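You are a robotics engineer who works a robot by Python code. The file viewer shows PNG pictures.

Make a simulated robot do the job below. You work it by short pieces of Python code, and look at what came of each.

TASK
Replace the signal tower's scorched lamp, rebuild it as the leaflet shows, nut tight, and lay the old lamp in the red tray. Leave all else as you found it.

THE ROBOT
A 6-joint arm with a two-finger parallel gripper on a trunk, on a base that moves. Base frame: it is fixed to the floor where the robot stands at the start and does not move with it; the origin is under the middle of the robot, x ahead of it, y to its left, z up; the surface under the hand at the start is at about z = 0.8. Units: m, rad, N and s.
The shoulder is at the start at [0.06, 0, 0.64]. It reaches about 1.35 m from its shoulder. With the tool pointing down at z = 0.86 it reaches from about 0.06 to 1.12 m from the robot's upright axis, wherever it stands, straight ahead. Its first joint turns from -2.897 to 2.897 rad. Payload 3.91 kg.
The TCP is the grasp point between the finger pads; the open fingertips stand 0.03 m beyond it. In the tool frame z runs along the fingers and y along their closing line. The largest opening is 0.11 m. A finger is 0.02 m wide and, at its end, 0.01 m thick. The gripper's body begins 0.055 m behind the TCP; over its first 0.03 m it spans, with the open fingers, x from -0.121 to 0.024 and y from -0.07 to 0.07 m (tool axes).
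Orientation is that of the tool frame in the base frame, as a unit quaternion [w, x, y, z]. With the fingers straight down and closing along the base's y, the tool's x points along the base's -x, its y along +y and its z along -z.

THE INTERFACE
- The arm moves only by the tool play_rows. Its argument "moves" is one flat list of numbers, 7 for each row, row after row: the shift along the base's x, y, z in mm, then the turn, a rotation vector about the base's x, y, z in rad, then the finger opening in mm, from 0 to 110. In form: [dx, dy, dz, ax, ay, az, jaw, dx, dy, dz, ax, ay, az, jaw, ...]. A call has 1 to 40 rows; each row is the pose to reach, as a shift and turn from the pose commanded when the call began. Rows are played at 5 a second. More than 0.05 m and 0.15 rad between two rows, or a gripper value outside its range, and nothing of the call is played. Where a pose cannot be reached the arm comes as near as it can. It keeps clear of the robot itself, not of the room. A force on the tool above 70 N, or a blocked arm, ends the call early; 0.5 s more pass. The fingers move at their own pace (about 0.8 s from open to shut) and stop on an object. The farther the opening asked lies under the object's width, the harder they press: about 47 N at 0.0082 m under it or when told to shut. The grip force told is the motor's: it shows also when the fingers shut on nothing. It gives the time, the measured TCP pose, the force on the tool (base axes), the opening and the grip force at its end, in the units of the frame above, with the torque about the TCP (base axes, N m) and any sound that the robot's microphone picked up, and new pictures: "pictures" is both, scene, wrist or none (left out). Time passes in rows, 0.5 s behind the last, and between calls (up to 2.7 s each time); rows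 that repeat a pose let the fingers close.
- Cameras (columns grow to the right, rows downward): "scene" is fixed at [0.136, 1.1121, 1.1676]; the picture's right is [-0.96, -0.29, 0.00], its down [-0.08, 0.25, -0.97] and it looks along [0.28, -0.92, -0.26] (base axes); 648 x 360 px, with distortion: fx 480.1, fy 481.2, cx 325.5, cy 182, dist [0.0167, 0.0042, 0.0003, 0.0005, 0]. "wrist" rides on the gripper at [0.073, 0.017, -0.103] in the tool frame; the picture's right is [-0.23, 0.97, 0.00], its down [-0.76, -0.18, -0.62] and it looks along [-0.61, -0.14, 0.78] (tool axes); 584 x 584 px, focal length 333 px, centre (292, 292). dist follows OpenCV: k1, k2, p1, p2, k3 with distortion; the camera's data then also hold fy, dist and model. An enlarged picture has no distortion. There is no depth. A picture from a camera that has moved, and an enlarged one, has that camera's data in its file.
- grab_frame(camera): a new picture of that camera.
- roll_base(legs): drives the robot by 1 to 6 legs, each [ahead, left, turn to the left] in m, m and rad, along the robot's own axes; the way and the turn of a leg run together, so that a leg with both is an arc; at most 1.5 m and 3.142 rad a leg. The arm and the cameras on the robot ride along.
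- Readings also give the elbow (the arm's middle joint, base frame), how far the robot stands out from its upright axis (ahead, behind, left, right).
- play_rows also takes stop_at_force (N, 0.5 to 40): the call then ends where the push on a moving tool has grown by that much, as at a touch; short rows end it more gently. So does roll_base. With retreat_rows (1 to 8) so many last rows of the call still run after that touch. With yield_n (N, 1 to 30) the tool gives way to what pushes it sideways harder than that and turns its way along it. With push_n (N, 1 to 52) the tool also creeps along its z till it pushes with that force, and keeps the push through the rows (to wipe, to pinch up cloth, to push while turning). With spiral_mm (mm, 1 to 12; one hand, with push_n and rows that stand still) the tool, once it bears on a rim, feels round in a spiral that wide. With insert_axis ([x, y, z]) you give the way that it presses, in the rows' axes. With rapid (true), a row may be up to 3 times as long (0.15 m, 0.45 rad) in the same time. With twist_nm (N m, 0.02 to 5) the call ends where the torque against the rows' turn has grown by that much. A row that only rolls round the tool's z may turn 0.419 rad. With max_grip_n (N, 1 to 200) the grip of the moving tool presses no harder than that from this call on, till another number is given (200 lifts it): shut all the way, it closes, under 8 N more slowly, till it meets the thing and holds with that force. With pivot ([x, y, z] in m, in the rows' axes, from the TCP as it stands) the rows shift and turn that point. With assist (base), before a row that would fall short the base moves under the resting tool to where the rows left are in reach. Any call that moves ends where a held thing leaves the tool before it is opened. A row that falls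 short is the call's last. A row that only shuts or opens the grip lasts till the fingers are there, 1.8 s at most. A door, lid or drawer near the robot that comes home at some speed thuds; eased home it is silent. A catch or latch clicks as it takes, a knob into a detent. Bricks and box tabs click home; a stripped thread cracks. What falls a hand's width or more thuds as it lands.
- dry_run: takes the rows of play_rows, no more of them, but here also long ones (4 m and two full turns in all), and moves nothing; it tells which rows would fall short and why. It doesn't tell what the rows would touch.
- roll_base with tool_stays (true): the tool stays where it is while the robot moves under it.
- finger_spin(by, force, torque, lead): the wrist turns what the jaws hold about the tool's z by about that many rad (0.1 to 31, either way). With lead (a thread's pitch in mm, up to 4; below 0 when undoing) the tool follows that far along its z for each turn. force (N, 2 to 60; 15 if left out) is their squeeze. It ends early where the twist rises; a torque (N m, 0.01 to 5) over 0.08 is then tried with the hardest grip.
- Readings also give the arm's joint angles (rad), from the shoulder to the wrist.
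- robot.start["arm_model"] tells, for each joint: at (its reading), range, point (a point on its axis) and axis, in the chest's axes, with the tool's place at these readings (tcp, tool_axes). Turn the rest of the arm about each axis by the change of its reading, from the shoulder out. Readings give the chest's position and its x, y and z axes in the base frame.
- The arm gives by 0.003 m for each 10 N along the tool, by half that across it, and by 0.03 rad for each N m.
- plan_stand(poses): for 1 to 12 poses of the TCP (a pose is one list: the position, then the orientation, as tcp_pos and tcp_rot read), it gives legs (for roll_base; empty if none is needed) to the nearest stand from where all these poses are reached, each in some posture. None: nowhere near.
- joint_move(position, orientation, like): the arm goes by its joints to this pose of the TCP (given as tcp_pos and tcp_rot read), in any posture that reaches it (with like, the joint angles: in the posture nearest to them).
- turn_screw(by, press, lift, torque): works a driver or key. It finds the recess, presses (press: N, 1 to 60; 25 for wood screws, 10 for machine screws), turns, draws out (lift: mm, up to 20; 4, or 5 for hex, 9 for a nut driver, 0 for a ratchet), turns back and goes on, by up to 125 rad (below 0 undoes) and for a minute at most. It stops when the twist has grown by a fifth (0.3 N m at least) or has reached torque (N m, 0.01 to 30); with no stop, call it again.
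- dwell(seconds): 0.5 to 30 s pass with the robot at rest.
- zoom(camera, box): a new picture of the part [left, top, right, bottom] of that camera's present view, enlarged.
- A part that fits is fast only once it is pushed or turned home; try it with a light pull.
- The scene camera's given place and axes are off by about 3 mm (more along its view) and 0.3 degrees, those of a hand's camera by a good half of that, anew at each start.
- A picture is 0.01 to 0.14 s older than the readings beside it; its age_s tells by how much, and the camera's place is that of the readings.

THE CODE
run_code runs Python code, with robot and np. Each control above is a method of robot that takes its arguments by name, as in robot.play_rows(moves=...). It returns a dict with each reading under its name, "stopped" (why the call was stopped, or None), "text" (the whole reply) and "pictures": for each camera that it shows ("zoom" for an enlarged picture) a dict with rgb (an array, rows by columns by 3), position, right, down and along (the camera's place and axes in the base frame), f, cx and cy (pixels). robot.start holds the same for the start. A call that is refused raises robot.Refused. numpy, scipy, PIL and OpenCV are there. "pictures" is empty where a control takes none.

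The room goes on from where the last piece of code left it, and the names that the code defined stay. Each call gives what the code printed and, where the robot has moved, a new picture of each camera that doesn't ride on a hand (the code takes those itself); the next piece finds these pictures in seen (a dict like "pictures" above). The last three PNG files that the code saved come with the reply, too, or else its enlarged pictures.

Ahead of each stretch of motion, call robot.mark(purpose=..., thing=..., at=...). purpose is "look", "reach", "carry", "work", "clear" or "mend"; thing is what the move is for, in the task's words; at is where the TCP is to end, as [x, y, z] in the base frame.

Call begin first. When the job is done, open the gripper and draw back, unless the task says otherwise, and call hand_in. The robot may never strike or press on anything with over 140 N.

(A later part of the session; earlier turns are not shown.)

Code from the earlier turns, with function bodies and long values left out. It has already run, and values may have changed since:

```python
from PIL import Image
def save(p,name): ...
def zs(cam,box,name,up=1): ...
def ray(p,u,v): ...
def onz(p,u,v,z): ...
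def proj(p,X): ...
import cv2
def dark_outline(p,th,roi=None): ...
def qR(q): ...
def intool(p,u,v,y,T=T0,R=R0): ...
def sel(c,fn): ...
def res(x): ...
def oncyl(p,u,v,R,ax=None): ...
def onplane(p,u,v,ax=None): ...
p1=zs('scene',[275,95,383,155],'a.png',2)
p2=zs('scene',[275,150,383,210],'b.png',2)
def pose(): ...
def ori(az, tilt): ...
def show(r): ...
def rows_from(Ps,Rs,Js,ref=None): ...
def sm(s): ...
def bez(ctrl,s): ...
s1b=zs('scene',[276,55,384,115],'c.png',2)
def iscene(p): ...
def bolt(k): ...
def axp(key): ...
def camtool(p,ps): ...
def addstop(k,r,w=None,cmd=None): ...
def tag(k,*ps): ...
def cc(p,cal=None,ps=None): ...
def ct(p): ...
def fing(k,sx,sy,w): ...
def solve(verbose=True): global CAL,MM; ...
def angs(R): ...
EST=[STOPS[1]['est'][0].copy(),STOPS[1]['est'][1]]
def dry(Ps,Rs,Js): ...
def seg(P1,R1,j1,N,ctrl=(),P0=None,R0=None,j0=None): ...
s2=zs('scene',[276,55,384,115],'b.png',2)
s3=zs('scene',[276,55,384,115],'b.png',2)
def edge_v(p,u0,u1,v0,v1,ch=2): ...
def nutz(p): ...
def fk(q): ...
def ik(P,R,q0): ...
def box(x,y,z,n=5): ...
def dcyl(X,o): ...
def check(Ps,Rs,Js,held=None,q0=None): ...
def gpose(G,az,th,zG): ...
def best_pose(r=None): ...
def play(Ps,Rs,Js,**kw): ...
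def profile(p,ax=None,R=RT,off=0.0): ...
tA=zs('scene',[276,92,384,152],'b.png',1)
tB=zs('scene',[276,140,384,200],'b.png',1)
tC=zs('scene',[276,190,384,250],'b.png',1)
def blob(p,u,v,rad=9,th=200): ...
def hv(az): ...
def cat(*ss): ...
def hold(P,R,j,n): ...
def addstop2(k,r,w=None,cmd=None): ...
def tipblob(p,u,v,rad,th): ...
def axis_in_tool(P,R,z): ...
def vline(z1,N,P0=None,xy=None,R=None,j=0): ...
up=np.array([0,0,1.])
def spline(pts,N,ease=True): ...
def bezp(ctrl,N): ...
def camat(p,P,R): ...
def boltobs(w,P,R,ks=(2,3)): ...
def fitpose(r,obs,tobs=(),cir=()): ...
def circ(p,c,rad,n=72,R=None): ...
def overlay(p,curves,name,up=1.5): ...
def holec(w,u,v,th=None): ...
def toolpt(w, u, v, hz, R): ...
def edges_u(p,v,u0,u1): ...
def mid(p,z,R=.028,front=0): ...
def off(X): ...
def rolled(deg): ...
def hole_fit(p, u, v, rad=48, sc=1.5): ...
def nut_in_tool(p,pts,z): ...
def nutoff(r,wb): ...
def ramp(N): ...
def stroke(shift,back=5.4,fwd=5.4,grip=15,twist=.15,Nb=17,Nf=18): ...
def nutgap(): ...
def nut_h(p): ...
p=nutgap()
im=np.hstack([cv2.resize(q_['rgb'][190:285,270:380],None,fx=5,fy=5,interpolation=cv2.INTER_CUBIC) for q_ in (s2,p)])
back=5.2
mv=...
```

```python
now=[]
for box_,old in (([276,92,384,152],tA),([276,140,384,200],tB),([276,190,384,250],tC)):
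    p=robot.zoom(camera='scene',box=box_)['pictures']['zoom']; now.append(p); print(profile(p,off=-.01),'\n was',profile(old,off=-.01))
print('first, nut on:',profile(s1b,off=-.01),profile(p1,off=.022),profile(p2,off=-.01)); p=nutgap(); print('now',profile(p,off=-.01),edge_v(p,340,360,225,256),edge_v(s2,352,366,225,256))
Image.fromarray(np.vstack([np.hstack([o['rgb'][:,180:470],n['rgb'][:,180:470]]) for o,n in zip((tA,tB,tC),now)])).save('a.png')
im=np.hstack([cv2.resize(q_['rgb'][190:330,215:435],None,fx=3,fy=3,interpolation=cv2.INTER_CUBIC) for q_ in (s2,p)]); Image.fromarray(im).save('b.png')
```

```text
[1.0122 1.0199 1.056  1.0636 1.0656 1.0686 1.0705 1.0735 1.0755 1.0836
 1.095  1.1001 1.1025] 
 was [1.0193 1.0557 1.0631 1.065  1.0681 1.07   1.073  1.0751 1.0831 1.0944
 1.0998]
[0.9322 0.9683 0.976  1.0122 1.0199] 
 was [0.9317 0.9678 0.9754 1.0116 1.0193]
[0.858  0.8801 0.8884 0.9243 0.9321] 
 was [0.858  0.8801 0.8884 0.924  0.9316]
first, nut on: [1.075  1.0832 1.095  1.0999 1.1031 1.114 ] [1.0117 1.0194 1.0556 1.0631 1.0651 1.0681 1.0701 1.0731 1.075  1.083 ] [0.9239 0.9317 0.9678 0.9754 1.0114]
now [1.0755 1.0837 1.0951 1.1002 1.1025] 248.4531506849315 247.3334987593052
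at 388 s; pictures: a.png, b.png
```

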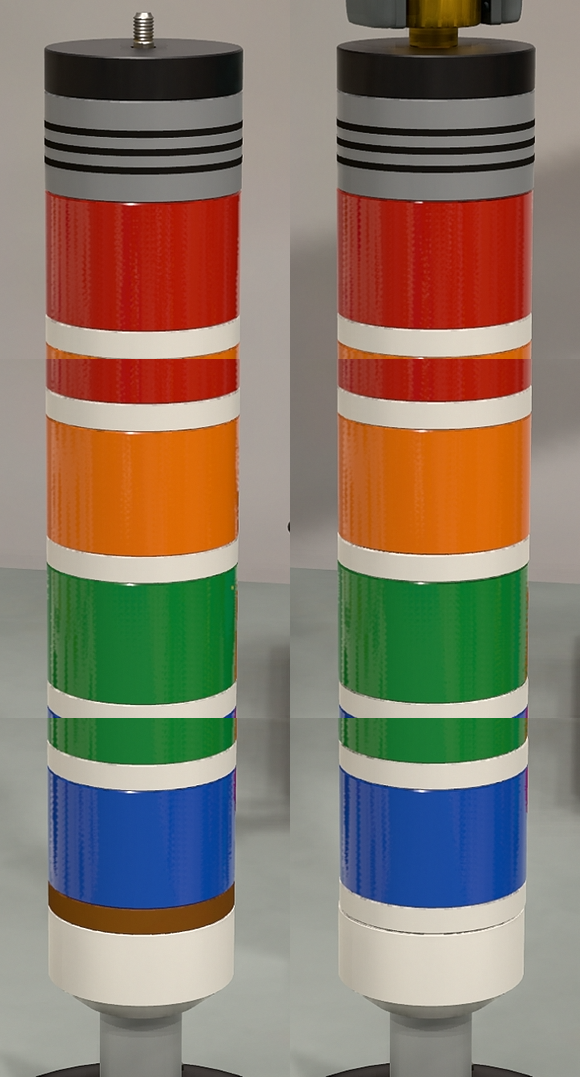

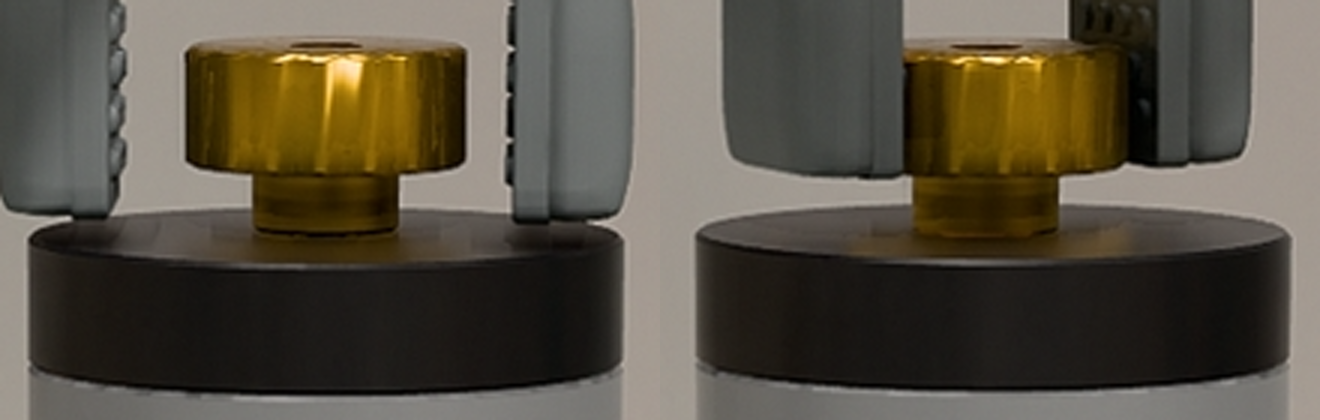

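```python
mv=[]
for t in (.005,.010,.015,.015,.015,.015): mv+=[0,0,0,0,0,-t,0]
r=show(robot.play_rows(moves=[float(x) for x in mv]))
s56=zs('scene',[303,78,357,108],'b.png',2)
```

```text
t 388.8 tcp [0.3693 0.3346 1.1307] az -49.29 tilt -0.42 roll 0.19 F [-1.3, 3.0, 0.7] T [0.16, -0.27, 0.37] w 0.0239 g 45.0 stopped None
  q [-0.822, -0.22, 0.0, 1.674, 0.007, 1.688, -1.457]
   ['mean force: [-2.51, 1.0, 0.69]', "joints allow a turn about the tool's z of: [4.363, -1.571]"]
at 389 s; pictures: scene, b.png
```

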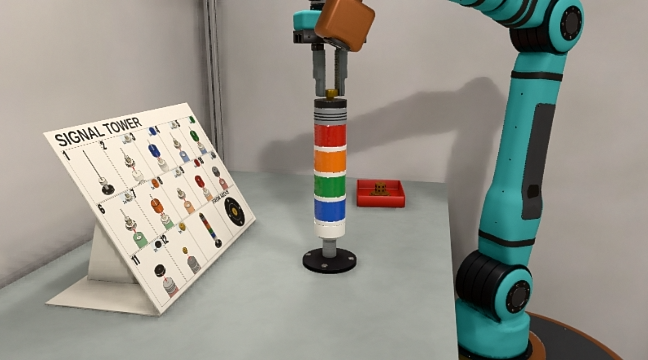

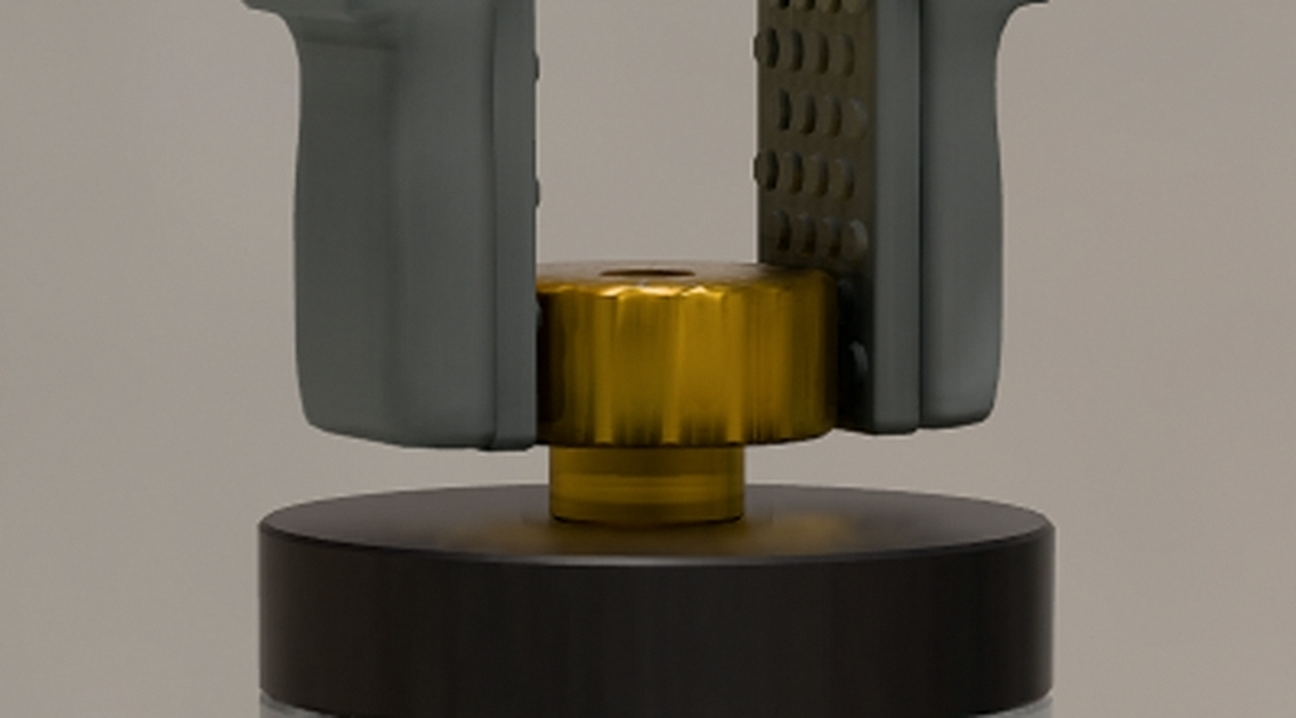

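```python
EST[0],EST[1]=best_pose(); a=EST[0].copy(); end=np.array([.29,.39,1.22])
robot.mark(purpose='clear',thing='nut',at=end.tolist())
N=11; Ps,ss=bezp([a,a+.05*up,a+.09*up,end],N)
r=play([a]+Ps,[EST[1]]*(N+1),[50]+[50+60*s for s in ss],max_grip_n=200,pictures='wrist')
f1=zs('scene',[180,70,540,285],'a.png',2)
f2=zs('scene',[276,75,384,135],'b.png',2)
f3=zs('scene',[300,170,444,250],'c.png',2)
for box_,old in (([276,92,384,152],tA),([276,140,384,200],tB),([276,190,384,250],tC)):
    p=robot.zoom(camera='scene',box=box_)['pictures']['zoom']; print(profile(p,off=-.01))
```

```text
t 391.9 tcp [0.2901 0.3901 1.2192] az -50.16 tilt 0.26 roll 0.01 F [-0.3, 0.1, -1.5] T [-0.04, 0.02, -0.01] w 0.1083 g 0.1 stopped None
  q [-1.04, -0.183, 0.0, 1.477, -0.003, 1.848, -1.225]
   ["joints allow a turn about the tool's z of: [3.84, -1.396]"]
  best [0.2904 0.3898 1.2194] [-5.023e+01  1.800e-01 -3.000e-02] best-est mm [ 0.4 -0.2 -0.6]
[1.0122 1.0199 1.056  1.0636 1.0656 1.0686 1.0705 1.0735 1.0755 1.0836
 1.095  1.0985 1.1001 1.103 ]
[0.9322 0.9683 0.976  1.0122 1.0199]
[0.858  0.8801 0.8884 0.9243 0.9321]
at 392 s; pictures: scene, a.png, b.png, c.png
```

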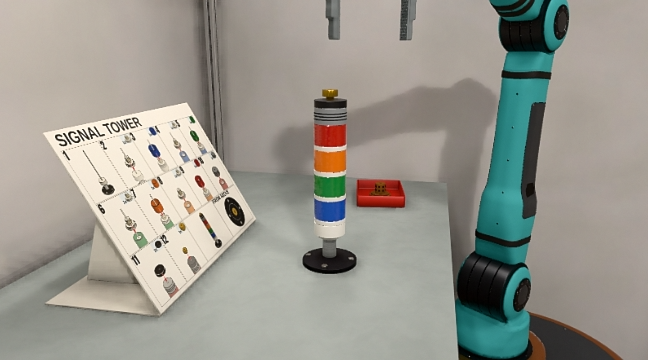

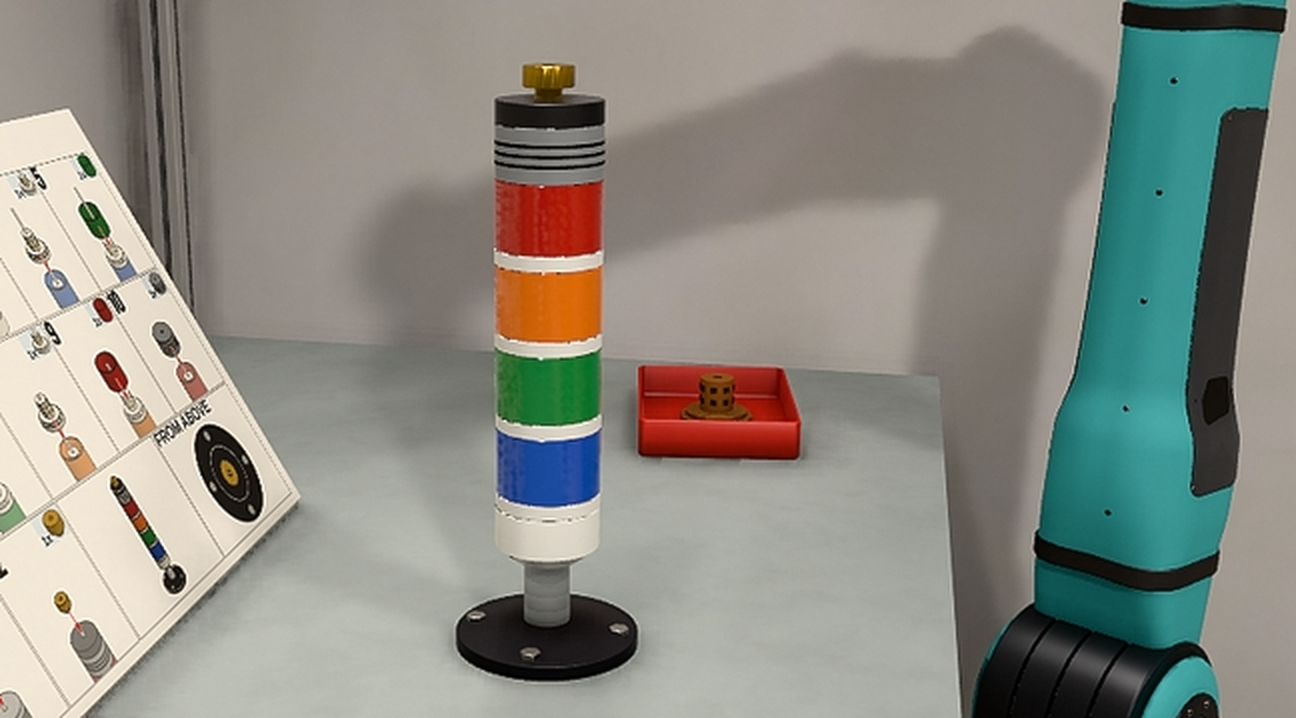

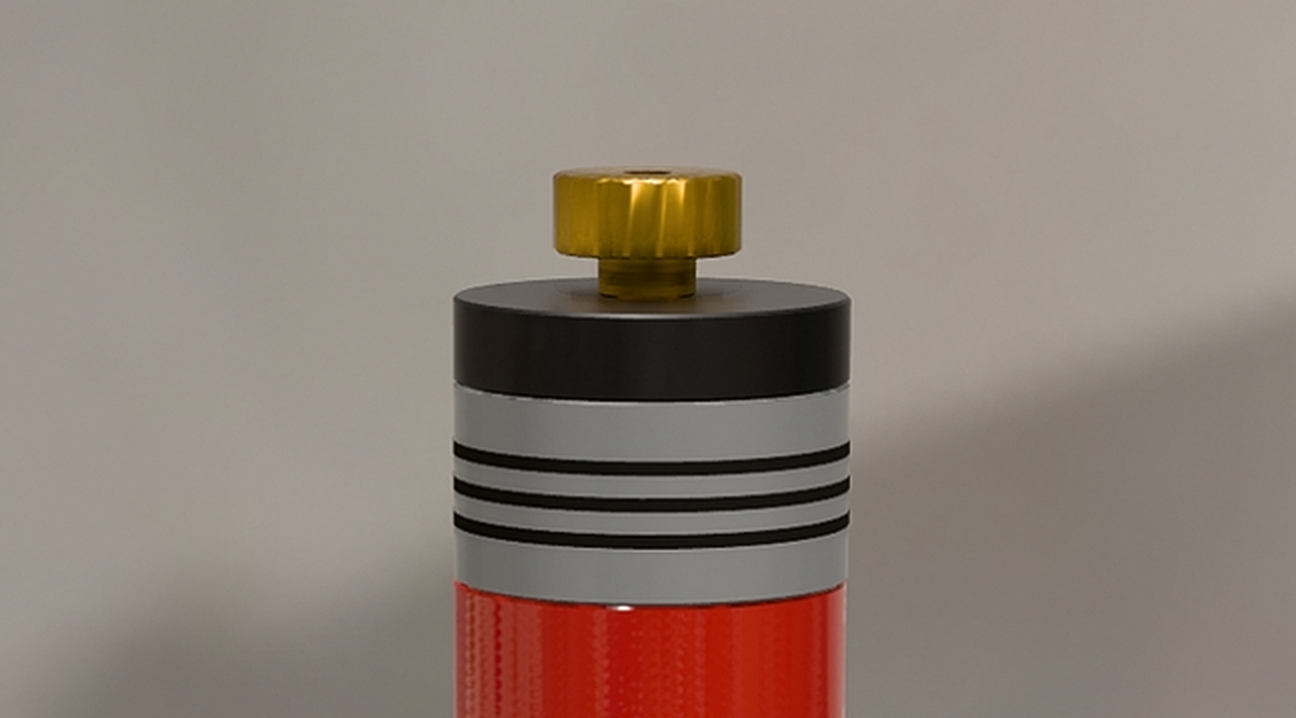

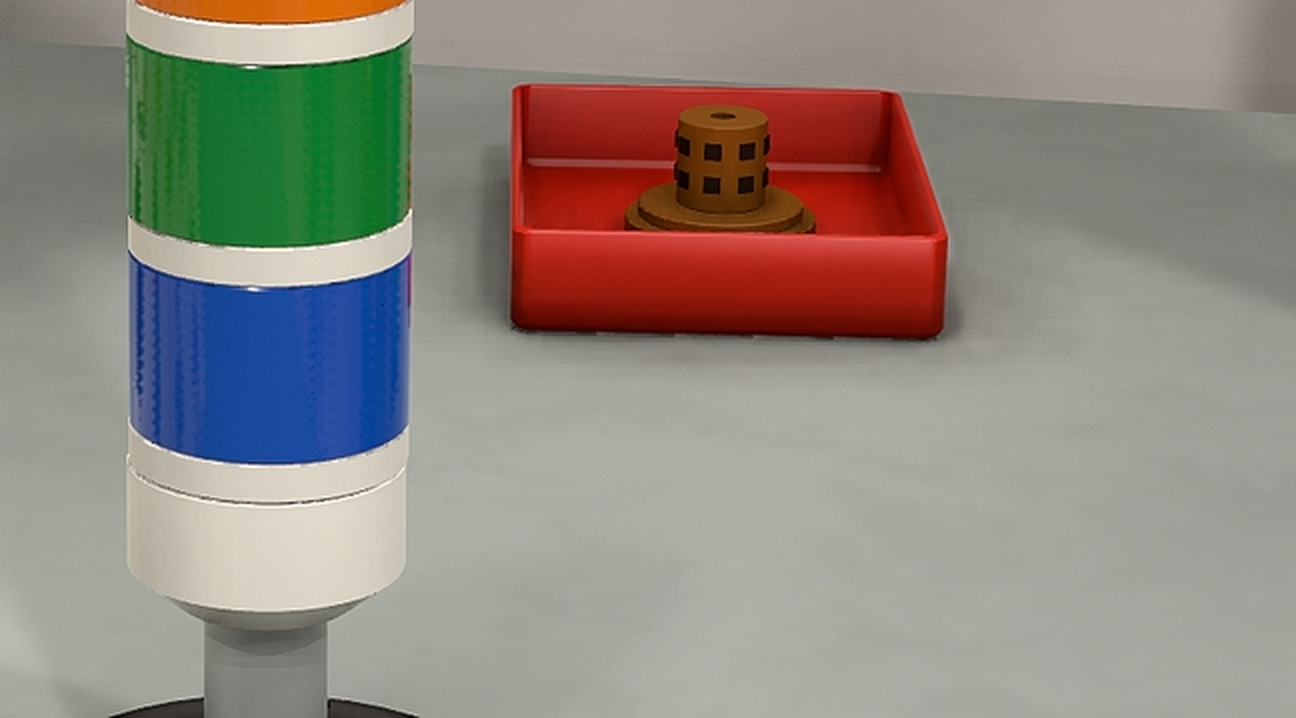

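Request:
hand_in()

```text
Handed in.
```

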